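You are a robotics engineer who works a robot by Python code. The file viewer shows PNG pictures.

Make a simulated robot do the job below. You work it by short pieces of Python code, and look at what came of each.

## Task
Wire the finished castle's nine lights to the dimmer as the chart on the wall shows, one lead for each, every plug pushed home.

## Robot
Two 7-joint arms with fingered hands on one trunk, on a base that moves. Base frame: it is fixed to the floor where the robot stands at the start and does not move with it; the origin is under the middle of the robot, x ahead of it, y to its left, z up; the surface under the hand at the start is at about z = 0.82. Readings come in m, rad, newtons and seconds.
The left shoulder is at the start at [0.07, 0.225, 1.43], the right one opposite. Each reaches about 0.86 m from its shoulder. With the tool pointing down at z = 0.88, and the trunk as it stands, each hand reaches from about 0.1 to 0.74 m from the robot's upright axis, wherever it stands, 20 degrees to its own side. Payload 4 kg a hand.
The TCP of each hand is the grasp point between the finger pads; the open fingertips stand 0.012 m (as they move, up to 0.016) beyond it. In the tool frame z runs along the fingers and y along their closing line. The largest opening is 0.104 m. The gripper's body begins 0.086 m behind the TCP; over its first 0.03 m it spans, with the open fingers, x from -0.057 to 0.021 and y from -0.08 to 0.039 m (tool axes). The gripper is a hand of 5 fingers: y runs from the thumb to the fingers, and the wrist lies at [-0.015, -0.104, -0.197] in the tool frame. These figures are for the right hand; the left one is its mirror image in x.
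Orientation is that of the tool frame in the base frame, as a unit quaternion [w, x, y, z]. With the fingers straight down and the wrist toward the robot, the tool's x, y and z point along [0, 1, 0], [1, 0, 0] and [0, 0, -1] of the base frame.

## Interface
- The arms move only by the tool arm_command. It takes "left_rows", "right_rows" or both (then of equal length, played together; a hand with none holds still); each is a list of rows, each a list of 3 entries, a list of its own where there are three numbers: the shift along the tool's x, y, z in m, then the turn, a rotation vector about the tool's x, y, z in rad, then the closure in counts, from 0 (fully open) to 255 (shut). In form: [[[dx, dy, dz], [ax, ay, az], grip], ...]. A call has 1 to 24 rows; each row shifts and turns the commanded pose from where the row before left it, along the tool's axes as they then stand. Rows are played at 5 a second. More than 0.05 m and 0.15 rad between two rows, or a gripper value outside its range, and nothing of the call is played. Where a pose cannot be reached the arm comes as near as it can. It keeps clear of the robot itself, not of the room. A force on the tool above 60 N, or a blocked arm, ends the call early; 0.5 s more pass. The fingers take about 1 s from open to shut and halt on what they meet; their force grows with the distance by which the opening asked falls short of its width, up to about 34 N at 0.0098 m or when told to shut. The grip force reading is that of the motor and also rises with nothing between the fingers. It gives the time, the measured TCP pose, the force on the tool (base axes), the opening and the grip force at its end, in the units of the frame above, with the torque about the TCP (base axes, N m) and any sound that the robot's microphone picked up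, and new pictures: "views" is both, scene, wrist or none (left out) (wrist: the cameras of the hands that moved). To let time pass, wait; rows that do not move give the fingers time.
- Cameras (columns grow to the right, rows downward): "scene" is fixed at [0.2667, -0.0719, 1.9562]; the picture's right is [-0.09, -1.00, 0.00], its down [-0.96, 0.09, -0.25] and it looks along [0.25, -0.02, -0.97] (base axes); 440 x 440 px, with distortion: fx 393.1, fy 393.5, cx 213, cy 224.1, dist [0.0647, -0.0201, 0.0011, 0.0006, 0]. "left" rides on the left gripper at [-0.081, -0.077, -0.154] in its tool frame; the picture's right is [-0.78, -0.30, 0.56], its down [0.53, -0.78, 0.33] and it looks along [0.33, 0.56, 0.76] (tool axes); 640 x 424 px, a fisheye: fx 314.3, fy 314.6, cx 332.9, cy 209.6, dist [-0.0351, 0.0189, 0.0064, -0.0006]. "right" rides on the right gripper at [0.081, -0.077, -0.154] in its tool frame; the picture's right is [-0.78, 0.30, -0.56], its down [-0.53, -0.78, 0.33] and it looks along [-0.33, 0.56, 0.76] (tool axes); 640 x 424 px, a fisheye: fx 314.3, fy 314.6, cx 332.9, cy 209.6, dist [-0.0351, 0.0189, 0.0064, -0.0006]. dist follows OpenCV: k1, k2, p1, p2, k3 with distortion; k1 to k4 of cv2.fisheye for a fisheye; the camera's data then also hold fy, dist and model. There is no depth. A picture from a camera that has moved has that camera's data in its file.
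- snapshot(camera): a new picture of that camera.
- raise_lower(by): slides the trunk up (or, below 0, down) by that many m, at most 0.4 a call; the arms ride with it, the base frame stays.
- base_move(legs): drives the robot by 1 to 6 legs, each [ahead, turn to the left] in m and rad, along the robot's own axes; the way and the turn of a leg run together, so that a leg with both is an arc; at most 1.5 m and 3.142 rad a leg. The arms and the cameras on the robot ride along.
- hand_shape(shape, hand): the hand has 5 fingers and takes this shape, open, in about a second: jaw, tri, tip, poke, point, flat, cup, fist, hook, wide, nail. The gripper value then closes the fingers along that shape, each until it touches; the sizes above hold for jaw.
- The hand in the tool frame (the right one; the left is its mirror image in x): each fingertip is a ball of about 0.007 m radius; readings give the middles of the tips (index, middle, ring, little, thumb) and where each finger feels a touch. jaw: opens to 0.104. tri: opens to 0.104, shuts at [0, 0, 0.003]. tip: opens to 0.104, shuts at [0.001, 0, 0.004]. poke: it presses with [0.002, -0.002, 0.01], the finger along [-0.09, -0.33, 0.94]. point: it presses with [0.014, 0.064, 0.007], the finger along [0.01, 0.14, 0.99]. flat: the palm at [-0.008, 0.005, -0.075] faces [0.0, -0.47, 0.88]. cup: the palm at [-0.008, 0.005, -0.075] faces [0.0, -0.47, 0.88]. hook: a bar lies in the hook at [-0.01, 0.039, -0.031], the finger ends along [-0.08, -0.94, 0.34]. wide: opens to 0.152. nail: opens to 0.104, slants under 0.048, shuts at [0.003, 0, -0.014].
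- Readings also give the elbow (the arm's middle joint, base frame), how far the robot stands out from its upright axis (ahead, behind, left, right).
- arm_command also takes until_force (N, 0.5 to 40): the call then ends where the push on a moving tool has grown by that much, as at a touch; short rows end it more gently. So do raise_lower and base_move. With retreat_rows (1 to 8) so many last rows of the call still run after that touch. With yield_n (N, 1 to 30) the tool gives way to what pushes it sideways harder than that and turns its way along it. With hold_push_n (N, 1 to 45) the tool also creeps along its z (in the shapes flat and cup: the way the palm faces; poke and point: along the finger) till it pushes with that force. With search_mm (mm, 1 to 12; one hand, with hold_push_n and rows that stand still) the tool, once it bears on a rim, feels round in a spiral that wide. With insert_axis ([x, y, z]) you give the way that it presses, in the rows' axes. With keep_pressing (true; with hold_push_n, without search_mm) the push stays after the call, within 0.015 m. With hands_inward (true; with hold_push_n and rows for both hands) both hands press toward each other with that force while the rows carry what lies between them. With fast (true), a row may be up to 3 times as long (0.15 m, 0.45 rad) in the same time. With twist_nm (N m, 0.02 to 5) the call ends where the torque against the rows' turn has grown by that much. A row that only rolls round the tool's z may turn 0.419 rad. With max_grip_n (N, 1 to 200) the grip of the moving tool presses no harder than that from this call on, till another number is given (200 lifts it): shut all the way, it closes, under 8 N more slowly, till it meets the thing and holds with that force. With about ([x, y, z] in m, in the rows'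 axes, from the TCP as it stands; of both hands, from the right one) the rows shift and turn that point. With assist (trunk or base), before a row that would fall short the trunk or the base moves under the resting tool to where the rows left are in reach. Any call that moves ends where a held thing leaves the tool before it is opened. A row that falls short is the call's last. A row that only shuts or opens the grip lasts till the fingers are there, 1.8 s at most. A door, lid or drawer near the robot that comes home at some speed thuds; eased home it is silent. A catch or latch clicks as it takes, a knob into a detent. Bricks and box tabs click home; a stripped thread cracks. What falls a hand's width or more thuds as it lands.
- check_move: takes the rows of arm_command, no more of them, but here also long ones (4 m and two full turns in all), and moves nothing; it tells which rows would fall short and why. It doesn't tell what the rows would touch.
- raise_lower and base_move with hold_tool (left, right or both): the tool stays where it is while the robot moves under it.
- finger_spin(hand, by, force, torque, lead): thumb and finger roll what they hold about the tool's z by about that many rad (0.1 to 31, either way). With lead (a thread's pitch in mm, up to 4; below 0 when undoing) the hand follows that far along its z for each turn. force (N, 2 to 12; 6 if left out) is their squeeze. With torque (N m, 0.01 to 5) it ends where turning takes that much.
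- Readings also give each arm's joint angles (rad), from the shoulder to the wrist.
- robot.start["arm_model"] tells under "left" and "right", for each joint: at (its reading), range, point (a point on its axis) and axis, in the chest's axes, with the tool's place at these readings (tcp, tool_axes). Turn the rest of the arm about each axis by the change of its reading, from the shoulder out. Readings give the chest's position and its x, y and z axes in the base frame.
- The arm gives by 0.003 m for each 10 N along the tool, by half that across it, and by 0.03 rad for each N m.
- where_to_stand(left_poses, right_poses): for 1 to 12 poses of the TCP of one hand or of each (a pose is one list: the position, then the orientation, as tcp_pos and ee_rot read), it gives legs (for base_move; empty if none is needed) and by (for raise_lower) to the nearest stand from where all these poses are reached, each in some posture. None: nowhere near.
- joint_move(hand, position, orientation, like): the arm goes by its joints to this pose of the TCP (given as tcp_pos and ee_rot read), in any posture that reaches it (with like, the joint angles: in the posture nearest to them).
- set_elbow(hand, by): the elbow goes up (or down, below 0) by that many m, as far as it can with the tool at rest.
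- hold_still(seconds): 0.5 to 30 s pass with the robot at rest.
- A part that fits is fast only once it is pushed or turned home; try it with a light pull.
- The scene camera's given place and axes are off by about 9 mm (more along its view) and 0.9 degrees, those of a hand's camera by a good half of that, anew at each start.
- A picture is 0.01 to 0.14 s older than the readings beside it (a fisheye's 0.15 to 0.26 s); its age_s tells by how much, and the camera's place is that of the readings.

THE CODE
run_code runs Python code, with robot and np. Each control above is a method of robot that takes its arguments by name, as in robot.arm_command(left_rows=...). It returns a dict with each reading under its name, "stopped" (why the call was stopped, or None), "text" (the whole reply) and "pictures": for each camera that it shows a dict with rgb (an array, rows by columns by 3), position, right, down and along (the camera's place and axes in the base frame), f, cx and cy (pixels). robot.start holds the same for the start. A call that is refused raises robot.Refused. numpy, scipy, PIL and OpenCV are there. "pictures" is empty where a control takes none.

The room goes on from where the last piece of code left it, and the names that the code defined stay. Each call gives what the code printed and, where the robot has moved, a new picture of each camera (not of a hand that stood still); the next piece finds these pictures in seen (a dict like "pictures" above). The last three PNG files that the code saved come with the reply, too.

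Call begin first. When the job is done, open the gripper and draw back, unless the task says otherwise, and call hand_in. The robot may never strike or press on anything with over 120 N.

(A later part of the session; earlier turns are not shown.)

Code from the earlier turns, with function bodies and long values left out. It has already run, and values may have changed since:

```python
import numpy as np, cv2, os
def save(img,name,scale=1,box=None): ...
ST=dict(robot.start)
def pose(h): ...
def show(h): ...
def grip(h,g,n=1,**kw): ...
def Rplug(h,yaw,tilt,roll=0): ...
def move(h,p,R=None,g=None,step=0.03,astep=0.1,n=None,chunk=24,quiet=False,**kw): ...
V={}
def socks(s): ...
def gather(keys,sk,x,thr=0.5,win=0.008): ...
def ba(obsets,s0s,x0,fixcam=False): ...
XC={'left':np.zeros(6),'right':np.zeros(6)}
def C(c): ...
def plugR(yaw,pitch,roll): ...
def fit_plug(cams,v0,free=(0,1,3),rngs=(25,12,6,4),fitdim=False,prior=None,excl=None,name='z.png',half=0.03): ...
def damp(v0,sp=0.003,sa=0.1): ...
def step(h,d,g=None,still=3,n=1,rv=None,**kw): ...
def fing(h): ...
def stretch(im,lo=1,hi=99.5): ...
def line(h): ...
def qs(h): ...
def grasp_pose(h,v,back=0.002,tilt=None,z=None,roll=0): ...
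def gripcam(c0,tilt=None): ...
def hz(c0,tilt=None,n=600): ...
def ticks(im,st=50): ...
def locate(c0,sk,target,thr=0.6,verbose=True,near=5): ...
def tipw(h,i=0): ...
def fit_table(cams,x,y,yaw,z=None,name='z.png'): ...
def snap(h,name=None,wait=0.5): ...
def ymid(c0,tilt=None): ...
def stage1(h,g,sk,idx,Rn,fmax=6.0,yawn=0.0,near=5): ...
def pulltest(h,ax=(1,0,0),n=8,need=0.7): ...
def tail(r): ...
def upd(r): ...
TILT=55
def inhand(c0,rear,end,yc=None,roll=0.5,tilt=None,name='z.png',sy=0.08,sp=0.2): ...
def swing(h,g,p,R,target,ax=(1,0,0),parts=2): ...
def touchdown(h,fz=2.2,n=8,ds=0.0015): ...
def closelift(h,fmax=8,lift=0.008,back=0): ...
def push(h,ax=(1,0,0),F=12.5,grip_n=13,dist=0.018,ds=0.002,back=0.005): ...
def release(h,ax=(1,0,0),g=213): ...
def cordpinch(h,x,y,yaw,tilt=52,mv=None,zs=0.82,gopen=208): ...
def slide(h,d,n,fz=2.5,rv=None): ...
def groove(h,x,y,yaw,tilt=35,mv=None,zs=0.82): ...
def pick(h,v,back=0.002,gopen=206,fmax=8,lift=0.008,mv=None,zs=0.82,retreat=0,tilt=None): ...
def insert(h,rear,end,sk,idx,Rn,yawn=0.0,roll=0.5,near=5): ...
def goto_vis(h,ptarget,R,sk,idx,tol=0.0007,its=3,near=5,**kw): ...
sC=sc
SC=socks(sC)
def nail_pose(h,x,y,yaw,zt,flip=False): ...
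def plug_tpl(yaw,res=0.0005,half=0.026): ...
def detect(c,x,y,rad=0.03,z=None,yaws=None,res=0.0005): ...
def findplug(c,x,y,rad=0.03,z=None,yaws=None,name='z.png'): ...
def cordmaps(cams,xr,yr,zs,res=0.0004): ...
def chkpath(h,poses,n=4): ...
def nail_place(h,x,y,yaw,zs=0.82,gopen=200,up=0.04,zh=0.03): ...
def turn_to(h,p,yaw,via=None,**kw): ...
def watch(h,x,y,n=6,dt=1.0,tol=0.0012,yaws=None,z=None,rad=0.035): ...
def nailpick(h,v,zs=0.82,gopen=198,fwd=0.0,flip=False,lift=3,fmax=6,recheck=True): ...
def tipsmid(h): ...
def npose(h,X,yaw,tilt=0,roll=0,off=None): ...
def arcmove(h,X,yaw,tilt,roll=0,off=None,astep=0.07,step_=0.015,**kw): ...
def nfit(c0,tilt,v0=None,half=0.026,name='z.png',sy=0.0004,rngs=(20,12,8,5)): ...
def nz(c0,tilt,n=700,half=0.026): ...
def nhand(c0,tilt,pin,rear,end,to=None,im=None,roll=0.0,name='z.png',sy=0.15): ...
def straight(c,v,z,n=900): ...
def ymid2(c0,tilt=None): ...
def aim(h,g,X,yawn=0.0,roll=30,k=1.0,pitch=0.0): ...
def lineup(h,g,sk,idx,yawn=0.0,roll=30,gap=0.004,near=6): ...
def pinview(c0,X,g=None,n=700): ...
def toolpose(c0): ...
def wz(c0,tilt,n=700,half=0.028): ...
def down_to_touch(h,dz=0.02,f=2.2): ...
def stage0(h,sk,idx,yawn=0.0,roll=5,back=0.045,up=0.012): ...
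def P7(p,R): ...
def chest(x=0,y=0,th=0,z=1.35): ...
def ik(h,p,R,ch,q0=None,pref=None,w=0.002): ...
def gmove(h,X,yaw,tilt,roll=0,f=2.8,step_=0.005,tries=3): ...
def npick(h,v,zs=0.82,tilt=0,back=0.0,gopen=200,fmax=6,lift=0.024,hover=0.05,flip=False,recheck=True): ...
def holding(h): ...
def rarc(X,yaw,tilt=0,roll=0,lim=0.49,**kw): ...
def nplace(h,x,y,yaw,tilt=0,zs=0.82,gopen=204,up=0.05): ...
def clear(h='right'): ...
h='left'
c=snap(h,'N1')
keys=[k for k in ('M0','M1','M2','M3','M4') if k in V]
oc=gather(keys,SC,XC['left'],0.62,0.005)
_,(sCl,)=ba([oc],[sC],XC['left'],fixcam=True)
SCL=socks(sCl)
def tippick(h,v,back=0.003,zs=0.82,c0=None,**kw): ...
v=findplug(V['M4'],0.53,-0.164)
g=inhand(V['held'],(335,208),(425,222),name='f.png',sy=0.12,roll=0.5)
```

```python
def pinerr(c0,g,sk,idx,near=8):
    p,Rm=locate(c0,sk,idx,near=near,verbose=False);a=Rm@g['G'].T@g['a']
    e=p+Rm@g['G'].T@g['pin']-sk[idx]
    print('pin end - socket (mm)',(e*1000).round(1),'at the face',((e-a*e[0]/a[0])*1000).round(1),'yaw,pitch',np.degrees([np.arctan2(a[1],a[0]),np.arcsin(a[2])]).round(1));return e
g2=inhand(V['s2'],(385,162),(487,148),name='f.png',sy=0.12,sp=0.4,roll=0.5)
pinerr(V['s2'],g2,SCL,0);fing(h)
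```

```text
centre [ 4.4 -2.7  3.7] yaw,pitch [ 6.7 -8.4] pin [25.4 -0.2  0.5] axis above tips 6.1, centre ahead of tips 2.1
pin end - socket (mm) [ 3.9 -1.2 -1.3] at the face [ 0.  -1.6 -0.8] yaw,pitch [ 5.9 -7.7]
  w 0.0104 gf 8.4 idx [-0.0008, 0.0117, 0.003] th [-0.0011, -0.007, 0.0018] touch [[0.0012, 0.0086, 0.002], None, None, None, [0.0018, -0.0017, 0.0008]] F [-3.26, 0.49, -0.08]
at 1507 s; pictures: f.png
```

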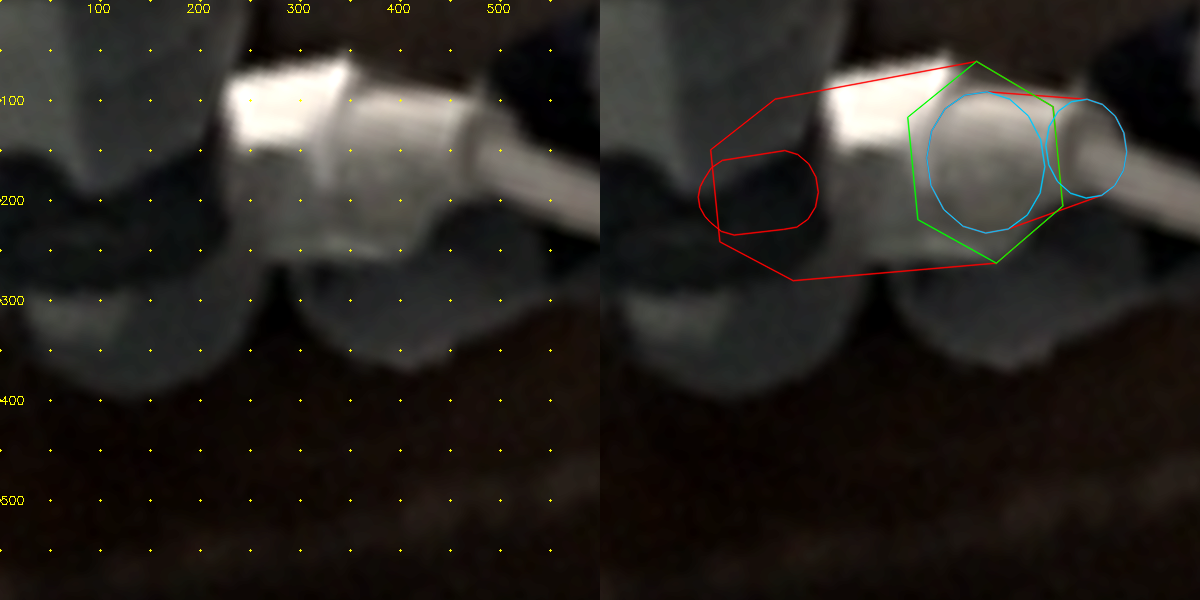

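```python
ims=[]
step(h,[-0.0018,0,0],still=3);line(h)
c=snap(h,'s3',wait=0);ims.append(ticks(hz(c)[0]))
step(h,[0,0.0015,-0.003],n=2,still=3);line(h)
c=snap(h,'s4',wait=0);ims.append(ticks(hz(c)[0]))
step(h,[0,0,-0.002],n=2,still=3);line(h)
c=snap(h,'s5',wait=0);ims.append(ticks(hz(c)[0]))
save(np.hstack(ims),'z.png')
```

```text
p [ 0.6193 -0.1566  0.8606] F [0.04, 0.7, -0.36] T [0.02, -0.02, 0.01] w 0.0 gf 4.4 stopped in row 4 (left hand): the held thing left the tool; the commanded pose is now the measured one
  p [ 0.6189 -0.1534  0.8576] F [-0.18, -0.02, -0.29] T [-0.04, -0.04, -0.02] w 0.0 gf 7.7 
  p [ 0.6184 -0.1547  0.8546] F [0.07, -0.56, -0.18] T [0.0, 0.02, 0.01] w 0.0 gf 3.6
at 1516 s; pictures: scene, left, z.png
```

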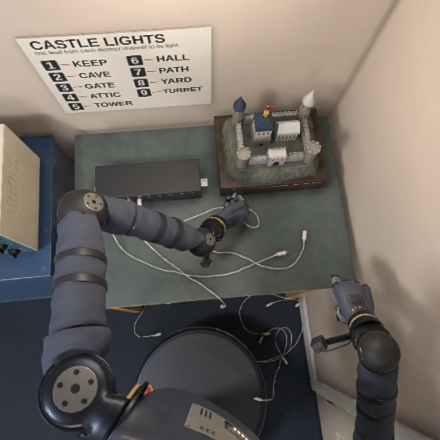

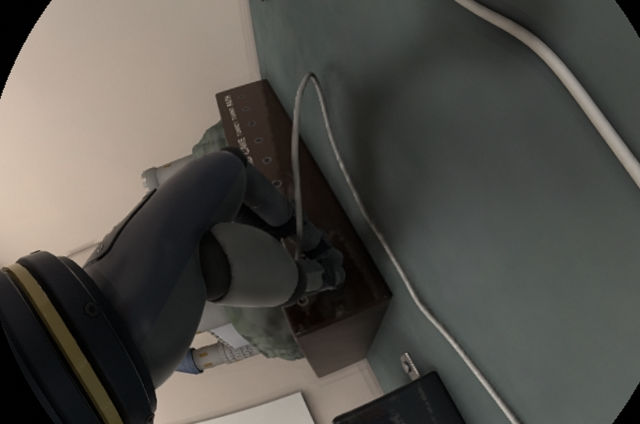

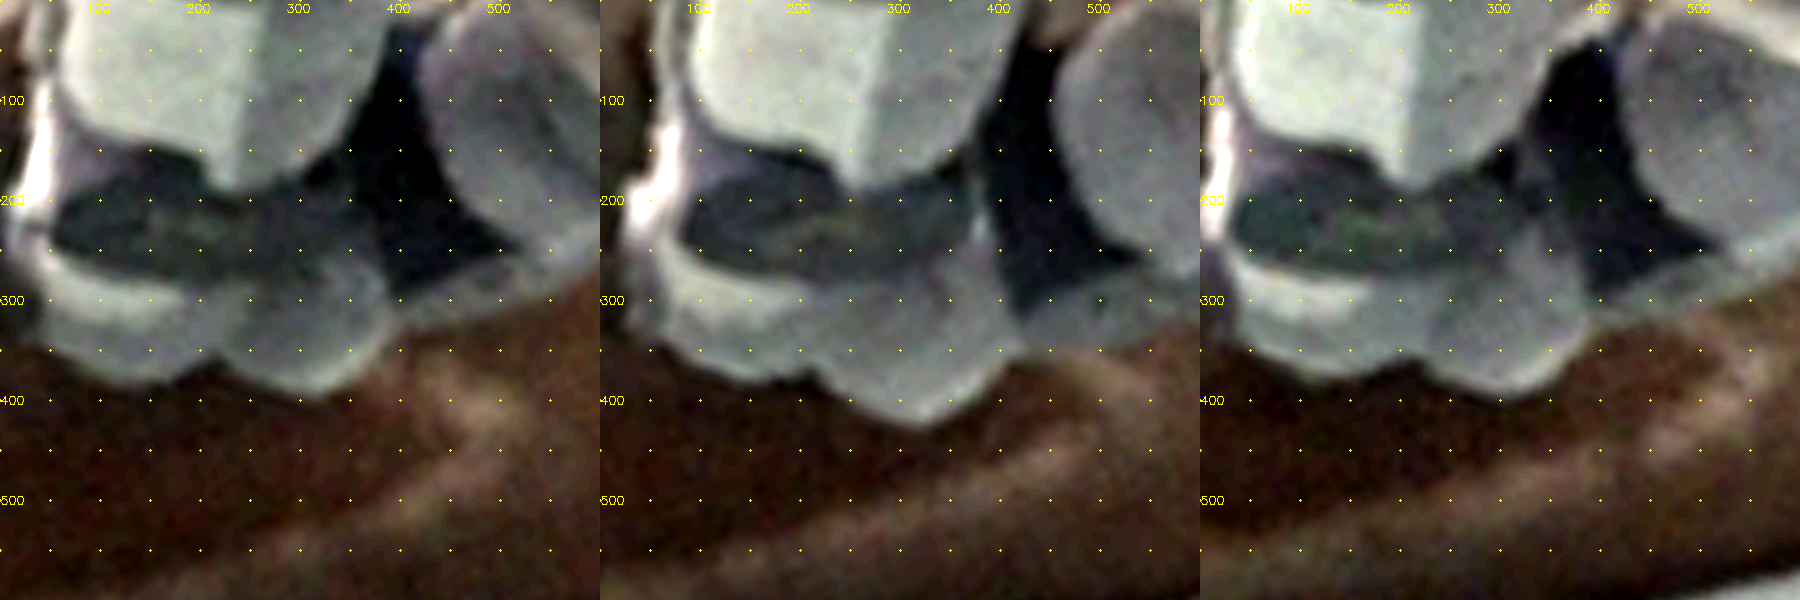

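```python
c=snap(h,wait=0);save(c['rgb'],'a.png',4,box=(230,180,400,330))
move(h,[0.54,-0.168,0.85],step=0.008,quiet=True)
move(h,[0.535,-0.168,0.826],Rplug(h,0,TILT,0),step=0.003,until_force=2.5);
c=snap(h,wait=0);z0=c['rgb'][170:350,220:420]
grip(h,195,2);upd(robot.hold_still(seconds=0.5))
c=snap(h,wait=0);z1=c['rgb'][170:350,220:420]
move(h,pose(h)[0]+[0,0,0.04],step=0.008,quiet=True)
move(h,[0.53,-0.165,0.91],Rplug(h,0,30,10),step=0.02,quiet=True)
c,d,still=watch(h,0.54,-0.165,n=4);v=fit_table([c],*d[1:]);print(still)
save(np.hstack([z0,z1]),'n.png',3)
```

```text
left t=1523.8 p [ 0.5364 -0.168   0.8305] F [-0.4 -0.7  0.9] w 0.0 gf 4.9 elb [0.4932 0.1504 1.1553] out [0.553, 0.27, 0.483, 0.411] stop stopped in row 9 (left hand): the force on the tool changed by as much as was asked; the commanded pose now lies on the row's line, as far along as the tool got
  t 1531 match 0.89 0.5455 -0.1685 -36
  t 1533 match 0.89 0.5455 -0.1685 -36
plug [ 0.5416 -0.167   0.8265] [-37.   0.   0.] n [47] med 0.75
True
at 1533 s; pictures: scene, left, a.png, z.png, n.png
```

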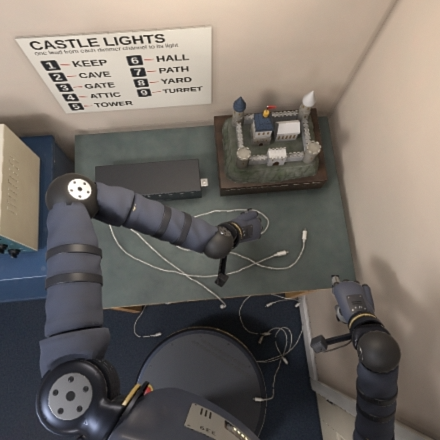

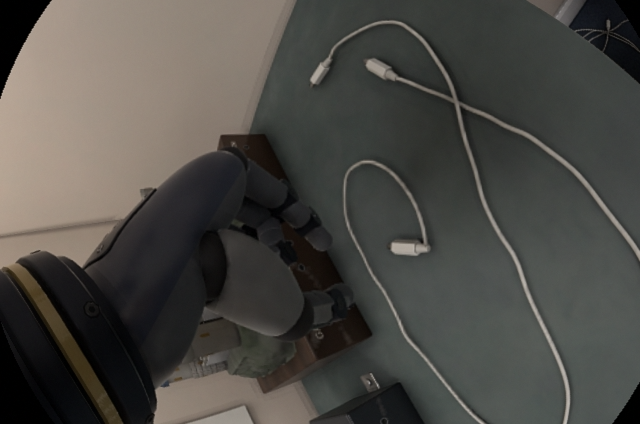

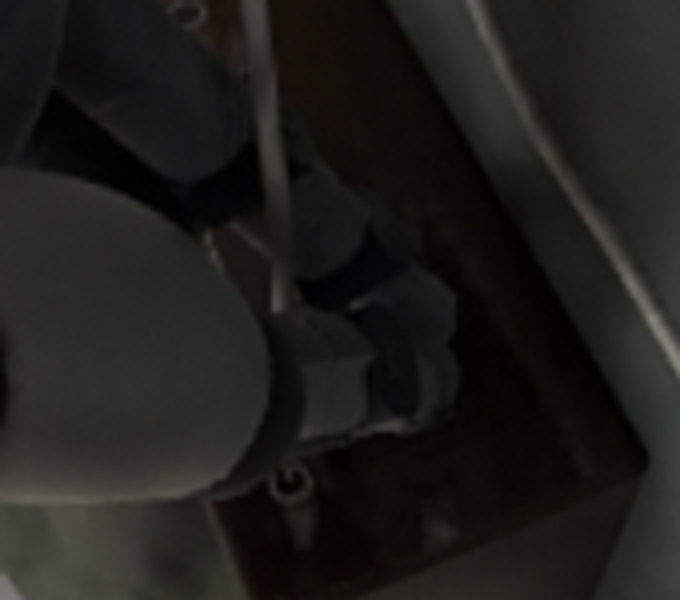

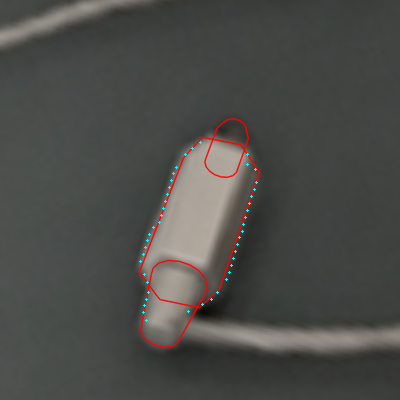

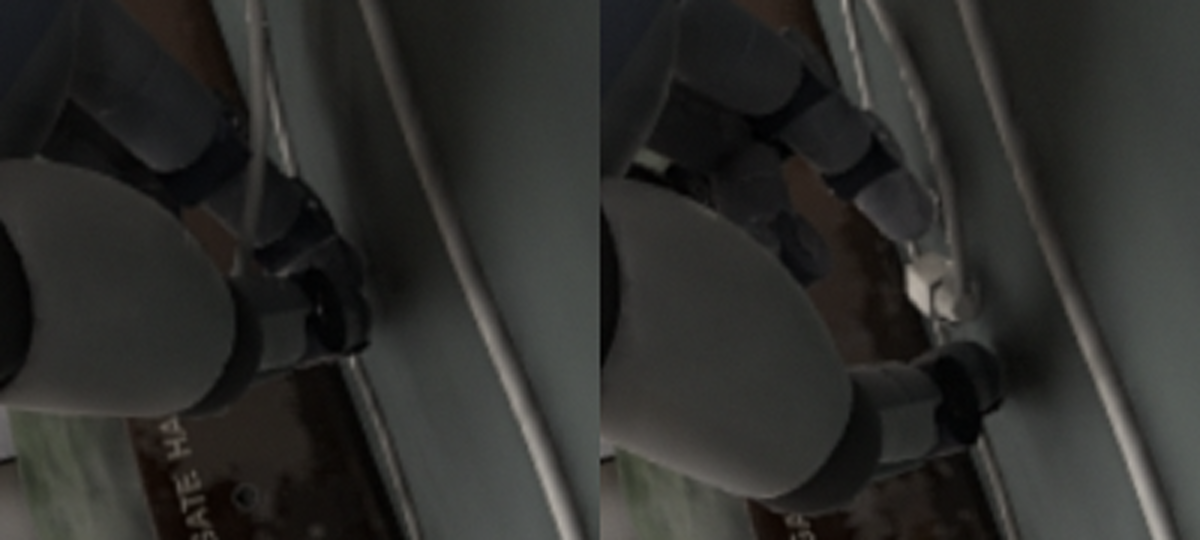

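```python
a=ticks(hz(V['pre'])[0])
c0=V['pre'];print(c0['tips'][[0,4]])
cg=gripcam(c0)
v0=np.array([0.008,-0.002,-0.003,0,0,0])
vv=fit_plug([cg],v0,free=(0,1,2,3),rngs=(30,20,10,6),prior=damp(v0,0.004,0.2),name=None,half=0.022)
save(np.hstack([a,cv2.resize(stretch(fit_plug.ims[0]),(600,600))]),'a.png')
```

```text
[[-0.0006  0.0168  0.0037]
 [-0.0001 -0.0182  0.0037]]
plug [ 0.012  -0.002  -0.0018] [0.6 0.  0. ] n [26] med 0.39
at 1533 s; pictures: a.png
```

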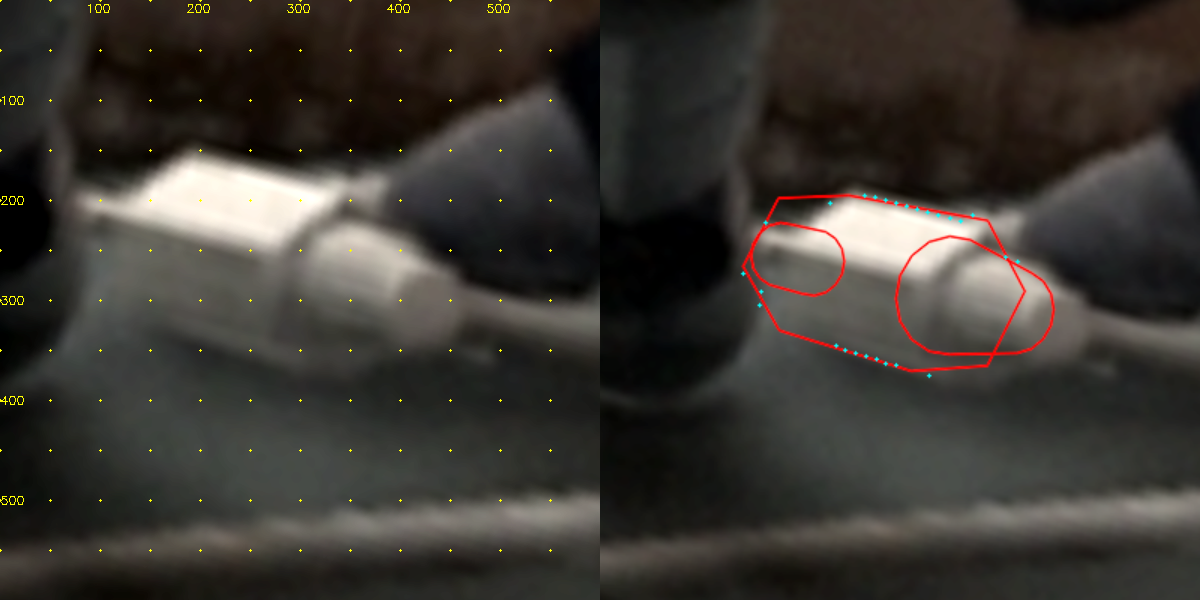

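```python
def tipdown(h,v,back=0.003,zs=0.82,side=0.001):
    a=np.array([np.cos(v[3]),np.sin(v[3]),0]);b=np.array([-a[1],a[0],0])*(1 if h=='left' else -1)
    p,R=grasp_pose(h,v,back,None,z=zs+0.05)
    move(h,p,R,g=206,step=0.025,astep=0.12,quiet=True)
    if ST['short'] or ST['stopped']: show(h);return False
    c=snap(h,'N1');v0=np.r_[v[:2],zs+0.0065,v[3],0,0.5]
    v2=fit_plug([C(c)],v0,rngs=(36,22,12,6),prior=damp(v0,0.004,0.2),name='f.png');tipdown.v=v2
    if np.linalg.norm(v2[:2]-v[:2])>0.009: print('it has moved');return False
    p,R=grasp_pose(h,v2,back,None,z=zs+0.022);move(h,p+b*side,R,step=0.012,quiet=True)
    p,R=grasp_pose(h,v2,back,None,z=zs+0.0095);move(h,p+b*side,R,step=0.003,until_force=4,quiet=True)
    touchdown(h,1.5,ds=0.001)
    c=snap(h,'pre',wait=0);save(ticks(hz(c)[0]),'z.png')
    return max(tipw(h,0)[2],tipw(h,4)[2])<zs+0.0098 and not ST['short']
def tipclose(h,g=233,fmax=10,lift=0.008,n=1,dt=2.0):
    ims=[ticks(hz(V['pre'])[0])]
    grip(h,g,3,max_grip_n=fmax);line(h)
    step(h,[0,0,lift],n=3,still=3);line(h);fing(h)
    c=snap(h,'held',wait=0);ims.append(ticks(hz(c)[0]))
    for i in range(n-1):
        c=snap(h,'held',wait=dt);ims.append(ticks(hz(c)[0]));fing(h)
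    save(np.hstack(ims),'z.png')
if tipdown(h,v): tipclose(h,n=2,dt=6)
```

```text
plug [ 0.5428 -0.1697  0.8265] [-38.7   0.   28.6] n [24] med 0.58
  p [ 0.5365 -0.1656  0.8306] F [0.22, -0.06, 0.18] T [0.0, -0.01, 0.02] w 0.0201 gf 0.0 
  p [ 0.5374 -0.1656  0.8295] F [0.23, -0.12, 0.64] T [-0.02, 0.01, -0.01] w 0.0201 gf 0.1 
  p [ 0.5374 -0.1655  0.8292] F [0.15, -0.01, 2.61] T [-0.01, 0.0, 0.01] w 0.0201 gf 0.0 
  tips [ 0.5294 -0.1812  0.8261] [ 0.5507 -0.1535  0.8284] [[-0.0034, 0.0191, 0.0122], None, None, None, [-0.0035, -0.0217, 0.0121]]
  p [ 0.5379 -0.166   0.8303] F [-0.27, -0.05, 3.27] T [-0.06, 0.03, -0.01] w 0.0122 gf 9.8 
  p [ 0.5377 -0.1669  0.8379] F [-0.3, -0.01, -0.11] T [0.03, -0.02, 0.0] w 0.0131 gf 4.5 
  w 0.0131 gf 4.5 idx [-0.0015, 0.011, 0.0034] th [0.0003, -0.0122, 0.0015] touch [[-0.0008, 0.006, 0.0025], None, None, None, [-0.0019, -0.0061, 0.003]] F [-0.3, -0.01, -0.11]
  w 0.0103 gf 3.0 idx [-0.001, 0.0108, 0.0039] th [0.0003, -0.0122, 0.0015] touch [[-0.0009, 0.006, 0.0036], None, None, None, [-0.0007, -0.0063, 0.0045]] F [-0.04, 0.06, -0.11]
at 1557 s; pictures: scene, left, f.png, z.png
```

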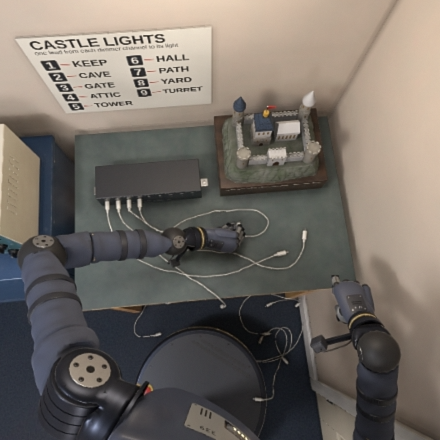

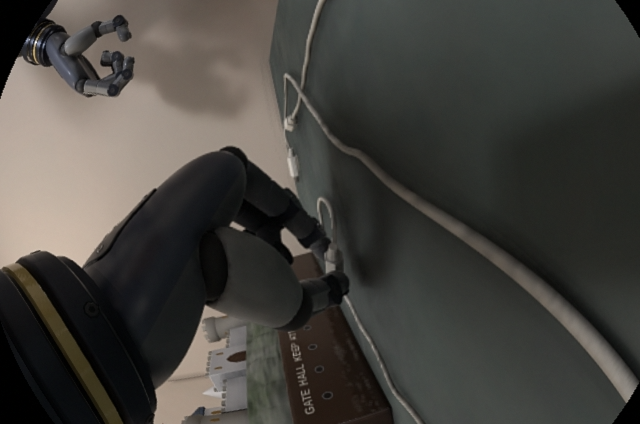

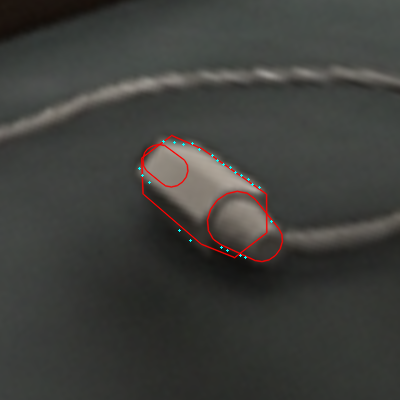

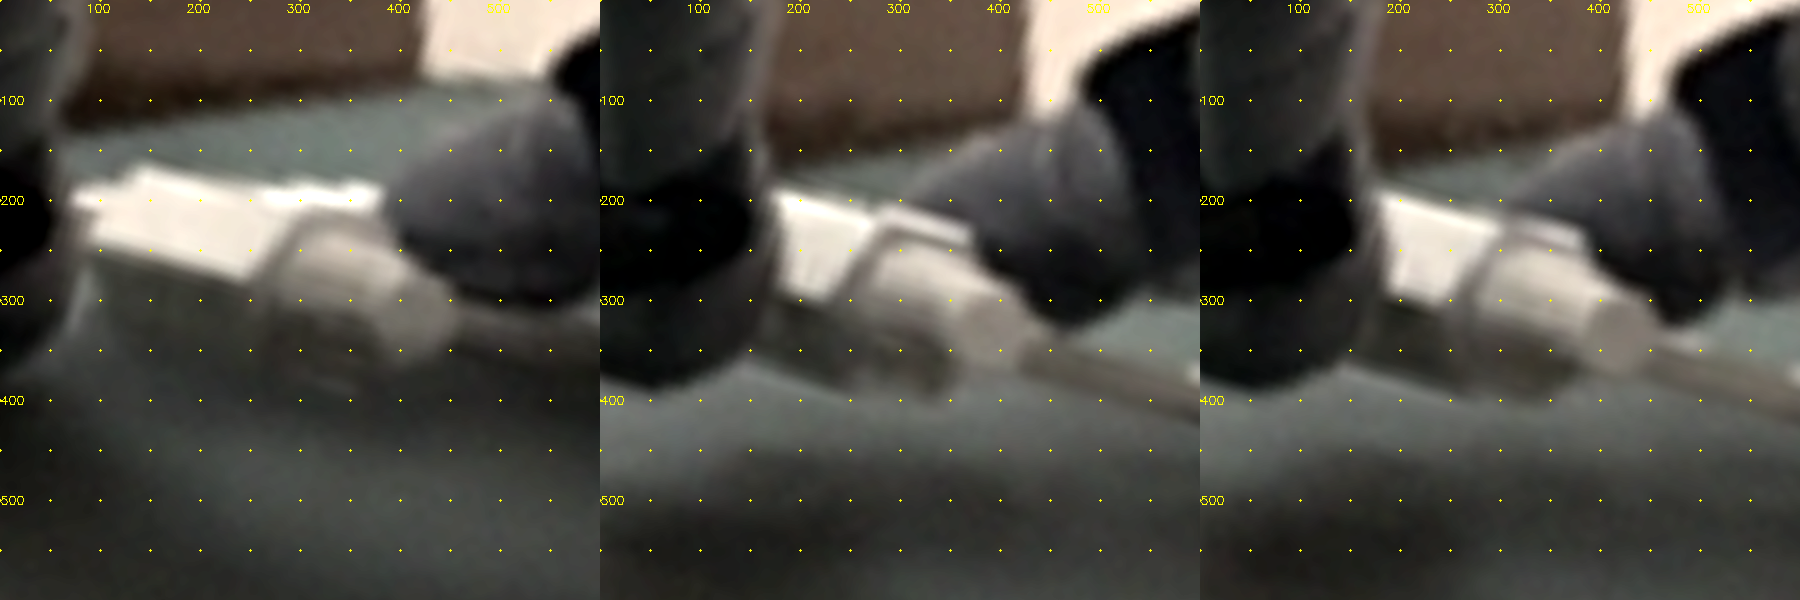

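```python
stage0(h,SCL,0)
```

```text
left t=1563.1 p [ 0.5958 -0.1572  0.8732] F [ 0.2 -0.4  0.3] w 0.0074 gf 0.8 elb [0.488  0.202  1.1624] out [0.599, 0.27, 0.52, 0.411] stop None
  w 0.0074 gf 0.7 idx [-0.001, 0.0108, 0.0039] th [-0.0002, -0.0129, 0.003] touch [[-0.0007, 0.0057, 0.0049], None, None, None, [-0.0017, -0.0061, 0.0037]] F [0.03, -0.1, 0.23]
at 1564 s; pictures: scene, left, z.png
```

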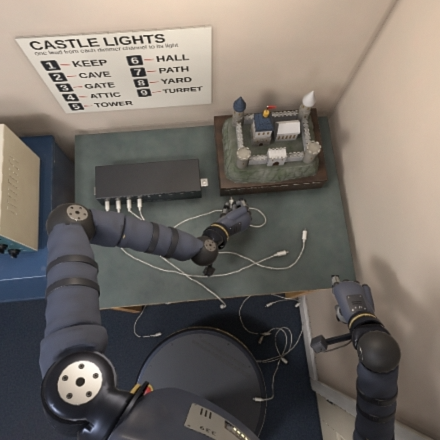

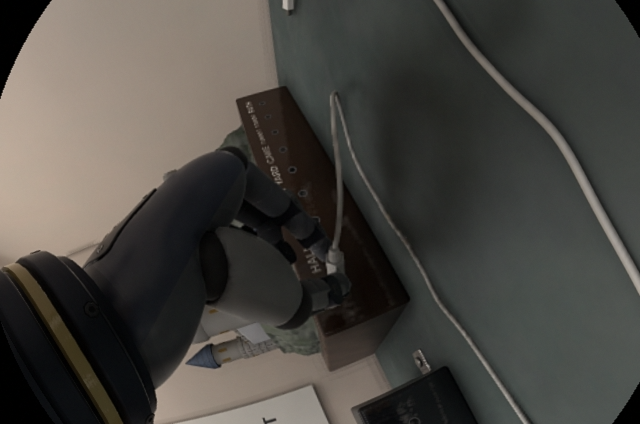

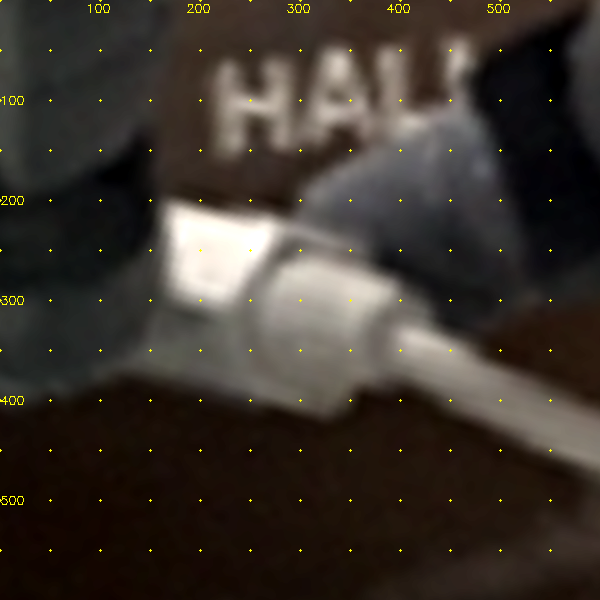

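```python
def track(c_ref,c_new,pts,r=70):
    """follow the picked points from one in-hand picture to the next"""
    a=hz(c_ref)[0].astype(np.float32).mean(2);b=hz(c_new)[0].astype(np.float32).mean(2);out=[]
    for (x,y),rr in zip(pts,(95,60)):
        x,y=int(x),int(y);t=a[max(0,y-rr):y+rr,max(0,x-rr):x+rr];m=cv2.matchTemplate(b,t,cv2.TM_CCOEFF_NORMED)
        y0,x0=max(0,y-rr),max(0,x-rr);w=m[max(0,y0-r):y0+r,max(0,x0-r):x0+r];j=np.unravel_index(w.argmax(),w.shape)
        out.append((x+j[1]+max(0,x0-r)-x0,y+j[0]+max(0,y0-r)-y0));print('  track',out[-1],round(float(w.max()),2))
    return out
ref=V['held'];grip(h,255,3,max_grip_n=7);line(h)
c=snap(h,'held',wait=0);pts=track(ref,c,[(312,318),(402,342)])
g=inhand(c,*pts,name='f.png',sy=0.12,roll=0)
if holding(h): res=stage1(h,g,SCL,0,Rplug(h,0,TILT,6),fmax=1.6,near=8)
```

```text
p [ 0.5968 -0.1564  0.874 ] F [0.36, -0.04, 0.05] T [0.02, 0.0, 0.02] w 0.0092 gf 3.2 
  track (np.int64(311), np.int64(317)) 0.98
  track (np.int64(398), np.int64(344)) 0.98
centre [ 6.3  0.6 -3.5] yaw,pitch [2.6 1.8] pin [27.6  1.5 -2.8] axis above tips -1.2, centre ahead of tips 3.8
  rings [(5, 0.68), (6, 0.78), (7, 0.69), (8, 0.73), (9, 0.61)] shift [-1.5102 -0.1273  0.2432] res 1.1
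  err mm [3.2406 0.2789 0.0387]
  p [ 0.6115 -0.1595  0.8655] F [0.29, 0.18, -0.08] T [0.01, -0.02, 0.01] w 0.0086 gf 2.6 
  p [ 0.6133 -0.1586  0.8648] F [0.22, 0.02, 0.12] T [-0.02, -0.03, 0.03] w 0.0086 gf 3.1 
  p [ 0.6146 -0.1591  0.8653] F [-0.16, 0.07, -0.12] T [0.03, 0.01, 0.02] w 0.0086 gf 3.3 
  p [ 0.6157 -0.1582  0.8656] F [0.06, -0.02, -0.29] T [0.03, 0.0, 0.02] w 0.0086 gf 2.7 
  p [ 0.6166 -0.1582  0.8647] F [-1.02, 0.3, 0.26] T [-0.02, -0.02, 0.0] w 0.0086 gf 3.0 
  p [ 0.6177 -0.159   0.8661] F [-2.58, 0.16, 0.16] T [-0.01, 0.01, 0.02] w 0.0068 gf 6.9 
  rings [(4, 0.74), (5, 0.64), (6, 0.74), (7, 0.74), (9, 0.64)] shift [-0.4385 -0.0608  0.0956] res 1.2
force TCP past first-touch position (mm) [ 5.9322 -0.174   0.328 ]
at 1581 s; pictures: scene, left, f.png, z.png
```

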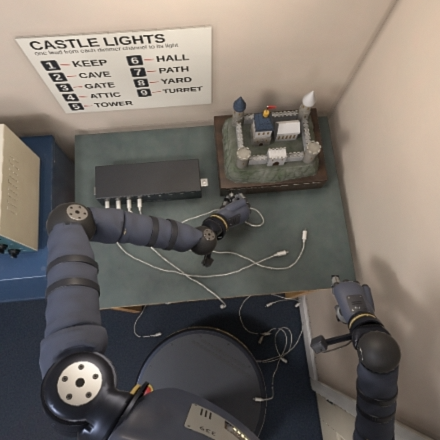

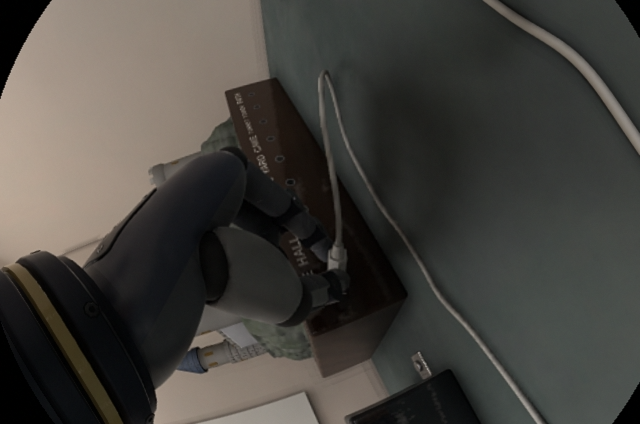

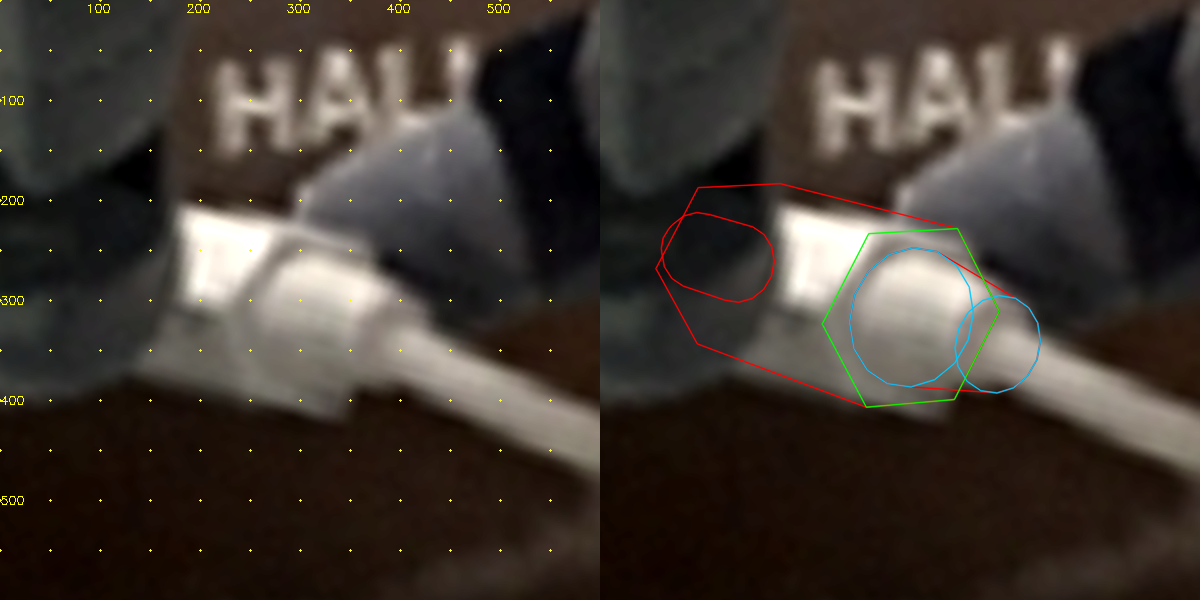

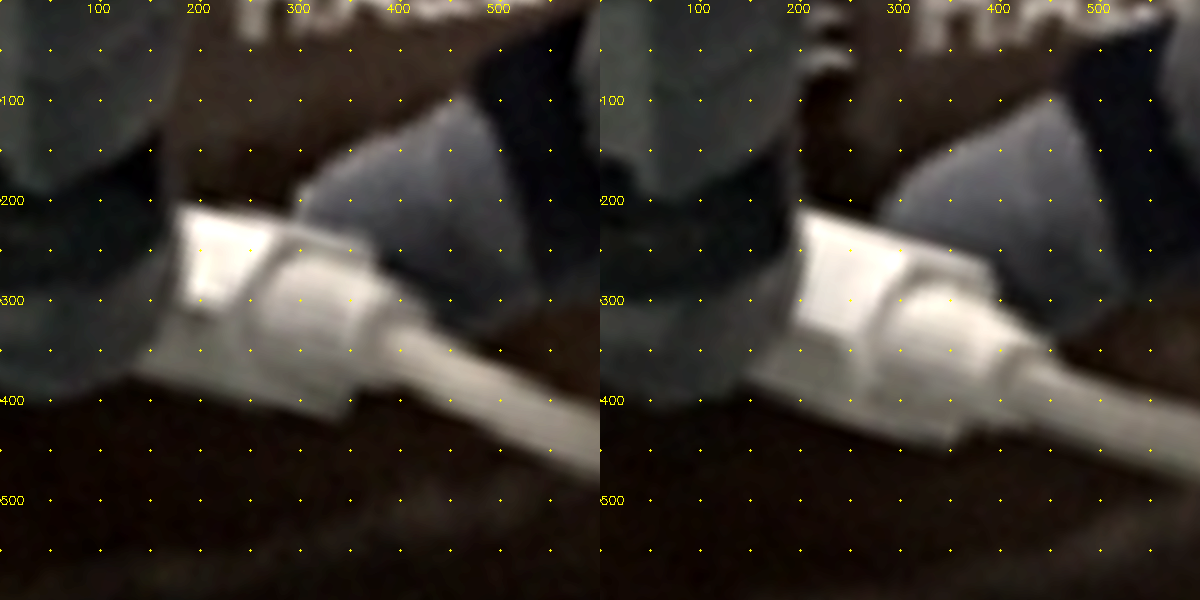

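```python
def parkfit(h,sk,idx,yawn=0.0,g=214,up=0.012):
    ax=np.array([np.cos(yawn),np.sin(yawn),0])
    step(h,-ax*0.0008,g=g,still=2);line(h)
    if up: step(h,-ax*0.002+[0,0,up],n=3,still=3)
    c=snap(h,'s4',wait=0);p,Rm=locate(c,sk,idx,near=8,verbose=False);cc=dict(C(c));cc['position']=cc['position']+(p-toolpose(c)[0])
    def prior(w):
        a=plugR(w[3],w[4],0)[:,0];d=sk[idx]-w[:3];q=w[:3]+a*(d@ax)/(a@ax)-sk[idx]
        return [q[1]/0.0003,q[2]/0.0003,(d@ax-0.016)/0.002,(w[3]-yawn)/0.1,(w[4]-0.1)/0.2]
    best=None
    for rl in (0,0.35,0.7):
        v0=np.r_[sk[idx]-ax*0.016+[0,0,-0.0015],yawn,0.1,rl]
        v=fit_plug([cc],v0,free=(0,1,2,3,4,5),rngs=(22,12,8,5),half=0.025,prior=prior,name=None)
        if best is None: best=[]
        best.append((v,stretch(fit_plug.ims[0])))
    save(np.hstack([b[1] for b in best]),'z.png',1.3)
    v=np.median([b[0] for b in best],0);print('centre - socket',(v[:3]-sk[idx])*1000,np.degrees(v[3:5]));return v
v=parkfit(h,SCL,0)
```

```text
p [ 0.6195 -0.1592  0.8641] F [0.56, -0.03, -0.09] T [0.0, -0.02, 0.01] w 0.0149 gf 0.0 
plug [ 0.6206 -0.1558  0.8598] [ 0.8  6.3 19.5] n [44] med 0.48
plug [ 0.6208 -0.1559  0.8598] [ 0.8  6.3 18.9] n [45] med 0.57
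plug [ 0.6224 -0.1567  0.8593] [ 3.1  8.  71.6] n [48] med 0.54
centre - socket [-19.5937   0.0233  -2.0966] [0.804  6.3373]
at 1587 s; pictures: scene, left, z.png
```

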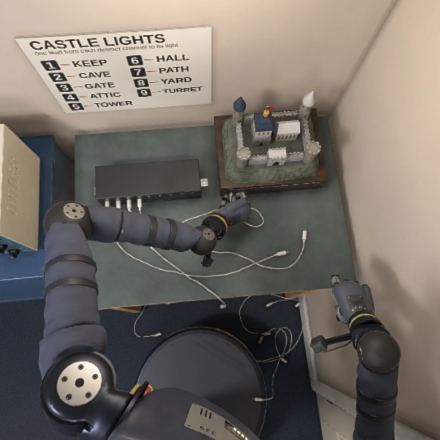

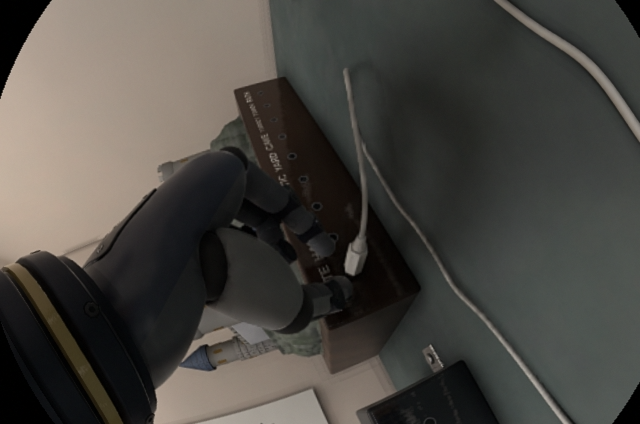

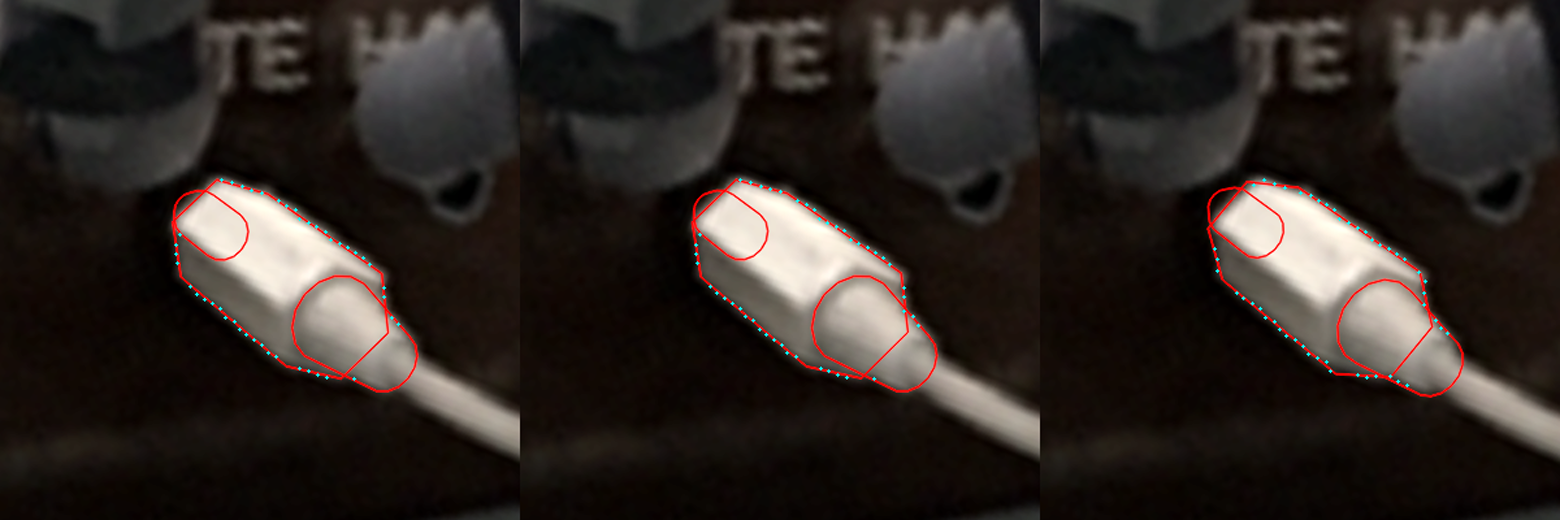

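```python
def reseat(h,v,sk,idx,yawn=0.0,tilt=52,roll=6,back=0.004,dz=-0.0003,gn=21,F=13):
    ax=np.array([np.cos(yawn),np.sin(yawn),0]);a=plugR(v[3],v[4],0)[:,0]
    Rn=Rplug(h,np.degrees(yawn),tilt,roll);tgt=v[:3]-a*back+[0,0,dz]-Rn@np.array([0,-0.0003,0.0035])
    c=snap(h,wait=0);p,Rm=locate(c,sk,idx,near=8,verbose=False);cor=pose(h)[0]-p
    move(h,tgt+cor+[0,0,0.011],Rn,step=0.006,quiet=True)
    c=snap(h);p,Rm=locate(c,sk,idx,near=8,verbose=False);e=tgt-p
    step(h,e,n=5,still=3);line(h)
    c=snap(h,'s5',wait=0);p,Rm=locate(c,sk,idx,near=8,verbose=False);e=tgt-p;print('  err',e*1000)
    if abs(e[2])>0.0008 or abs(e[1])>0.0012: step(h,e,still=3);c=snap(h,'s5',wait=0)
    ims=[ticks(hz(c,tilt)[0])]
    grip(h,255,3,max_grip_n=10);grip(h,255,2,max_grip_n=gn);line(h)
    c=snap(h,'s6',wait=0);ims.append(ticks(hz(c,tilt)[0]));ok=False
    if holding(h):
        step(h,ax*0.001+[0,0,np.clip(sk[idx][2]-(v[2]-a[2]*back),0,0.003)*0.6],still=2);line(h)
        ok=push(h,ax,F=F,grip_n=gn,dist=0.02);print('snap:',ok);fing(h)
        c=snap(h,'s7',wait=0);p,Rm=locate(c,sk,idx,near=8,verbose=False);print('TCP - socket',(p-sk[idx])*1000);ims.append(ticks(hz(c,tilt)[0]))
    save(np.hstack(ims),'z.png');return ok
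v[0]=SCL[0][0]-0.0187
ok=reseat(h,v,SCL,0)
```

```text
p [ 0.6136 -0.1567  0.8607] F [0.01, 0.08, 0.17] T [0.04, -0.01, -0.02] w 0.0149 gf 0.0 
  err [0.1007 0.2444 0.2668]
  p [ 0.6137 -0.1568  0.8607] F [0.17, -0.45, 0.09] T [-0.01, 0.0, -0.02] w 0.005 gf 20.6 
  p [ 0.6149 -0.1572  0.8623] F [-1.94, -1.27, -0.89] T [0.01, 0.02, -0.03] w 0.0044 gf 20.9 
left t=1601.8 p [ 0.6172 -0.1574  0.8628] F [ 0.7 -2.1 -1.6] w 0.0045 gf 20.4 elb [0.4932 0.1984 1.1684] out [0.614, 0.27, 0.519, 0.411] stop None
  p [ 0.6171 -0.1573  0.8626] F [0.55, -2.58, -0.72] T [-0.04, -0.02, -0.05] w 0.0044 gf 21.0 
snap: False
  w 0.0044 gf 21.0 idx [-0.0006, 0.0094, 0.0036] th [0.0, -0.011, 0.0035] touch [[-0.0009, 0.0065, 0.0036], None, None, None, [-0.0011, -0.0055, 0.003]] F [0.55, -2.58, -0.72]
TCP - socket [-22.5763  -1.119    1.0596]
at 1603 s; pictures: scene, left, z.png
```

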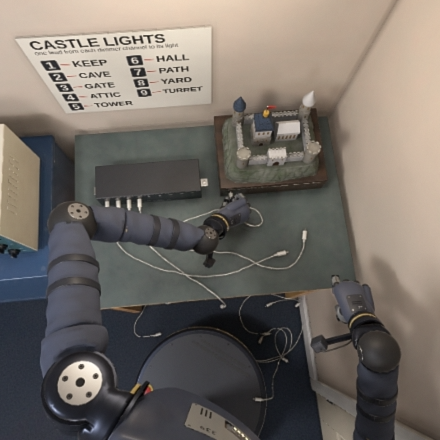

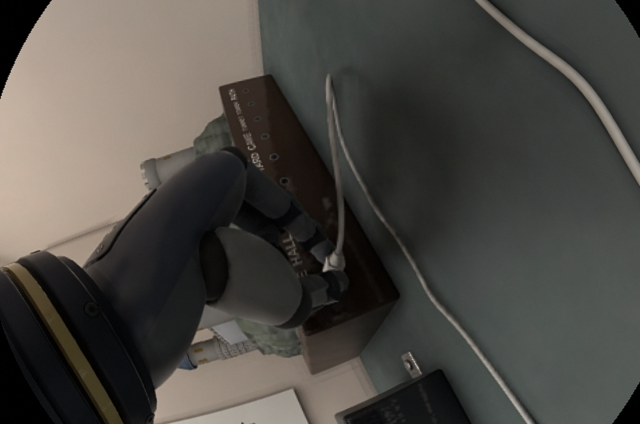

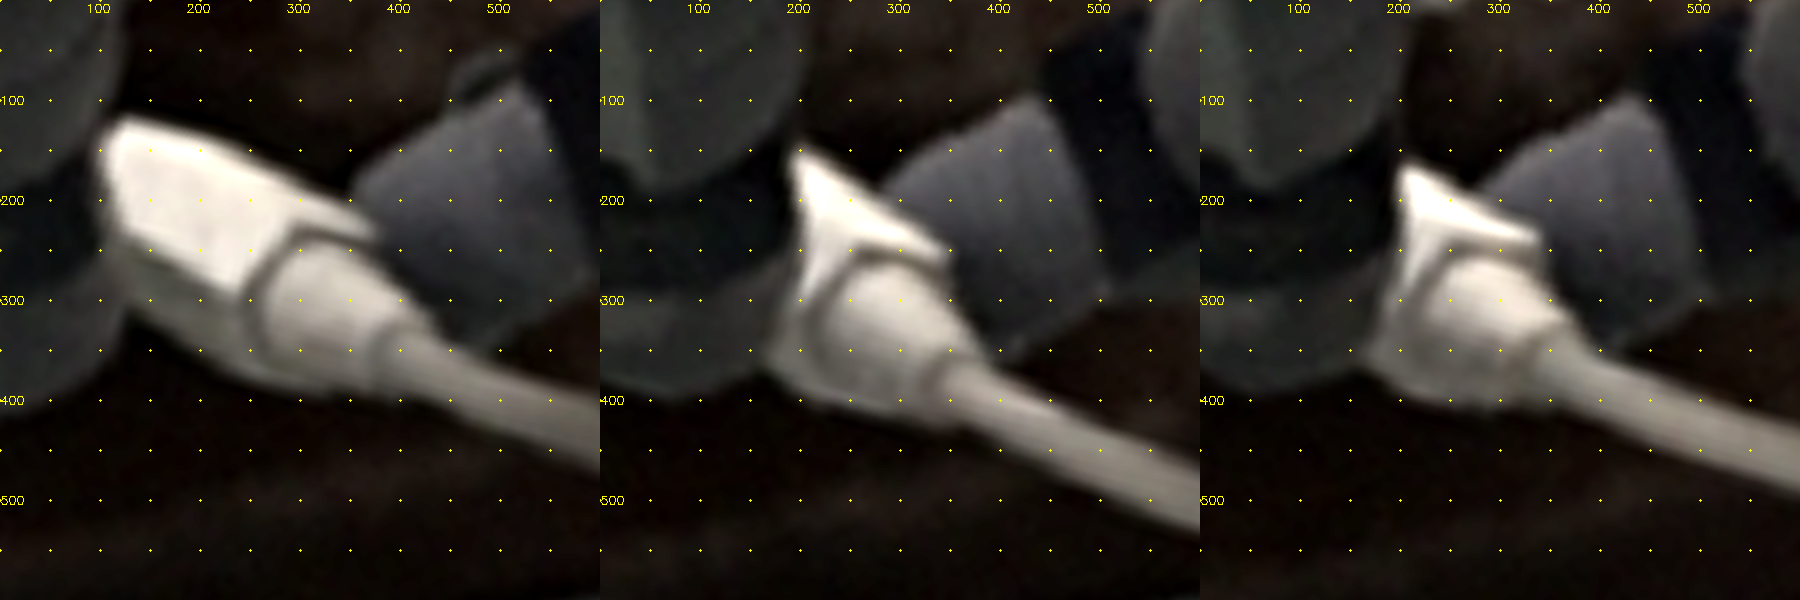

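```python
g2=inhand(V['s7'],(283,318),(352,360),name='f.png',sy=0.2,sp=0.3,roll=0,tilt=52);pinerr(V['s7'],g2,SCL,0)
step(h,[0.0012,-0.0015,-0.0004],still=4);line(h)
step(h,[0.001,0,0],still=4);line(h)
c=snap(h,'s6',wait=0);z0=ticks(hz(c,52)[0]);save(z0,'z.png')
```

```text
centre [ 9.2 -0.1 -3.4] yaw,pitch [-3.  4.] pin [30.4 -1.2 -1.9] axis above tips -1.5, centre ahead of tips 6.5
pin end - socket (mm) [ 7.8 -2.1 -1.1] at the face [ 0.  -1.6 -1.6] yaw,pitch [-3.3  3.4]
  p [ 0.6169 -0.1574  0.8622] F [-1.56, -0.07, 0.35] T [0.01, 0.0, -0.02] w 0.0044 gf 20.9 
  p [ 0.6171 -0.1577  0.8618] F [-2.35, 0.4, 0.97] T [0.0, 0.03, 0.01] w 0.0045 gf 20.6
at 1609 s; pictures: scene, f.png, z.png
```

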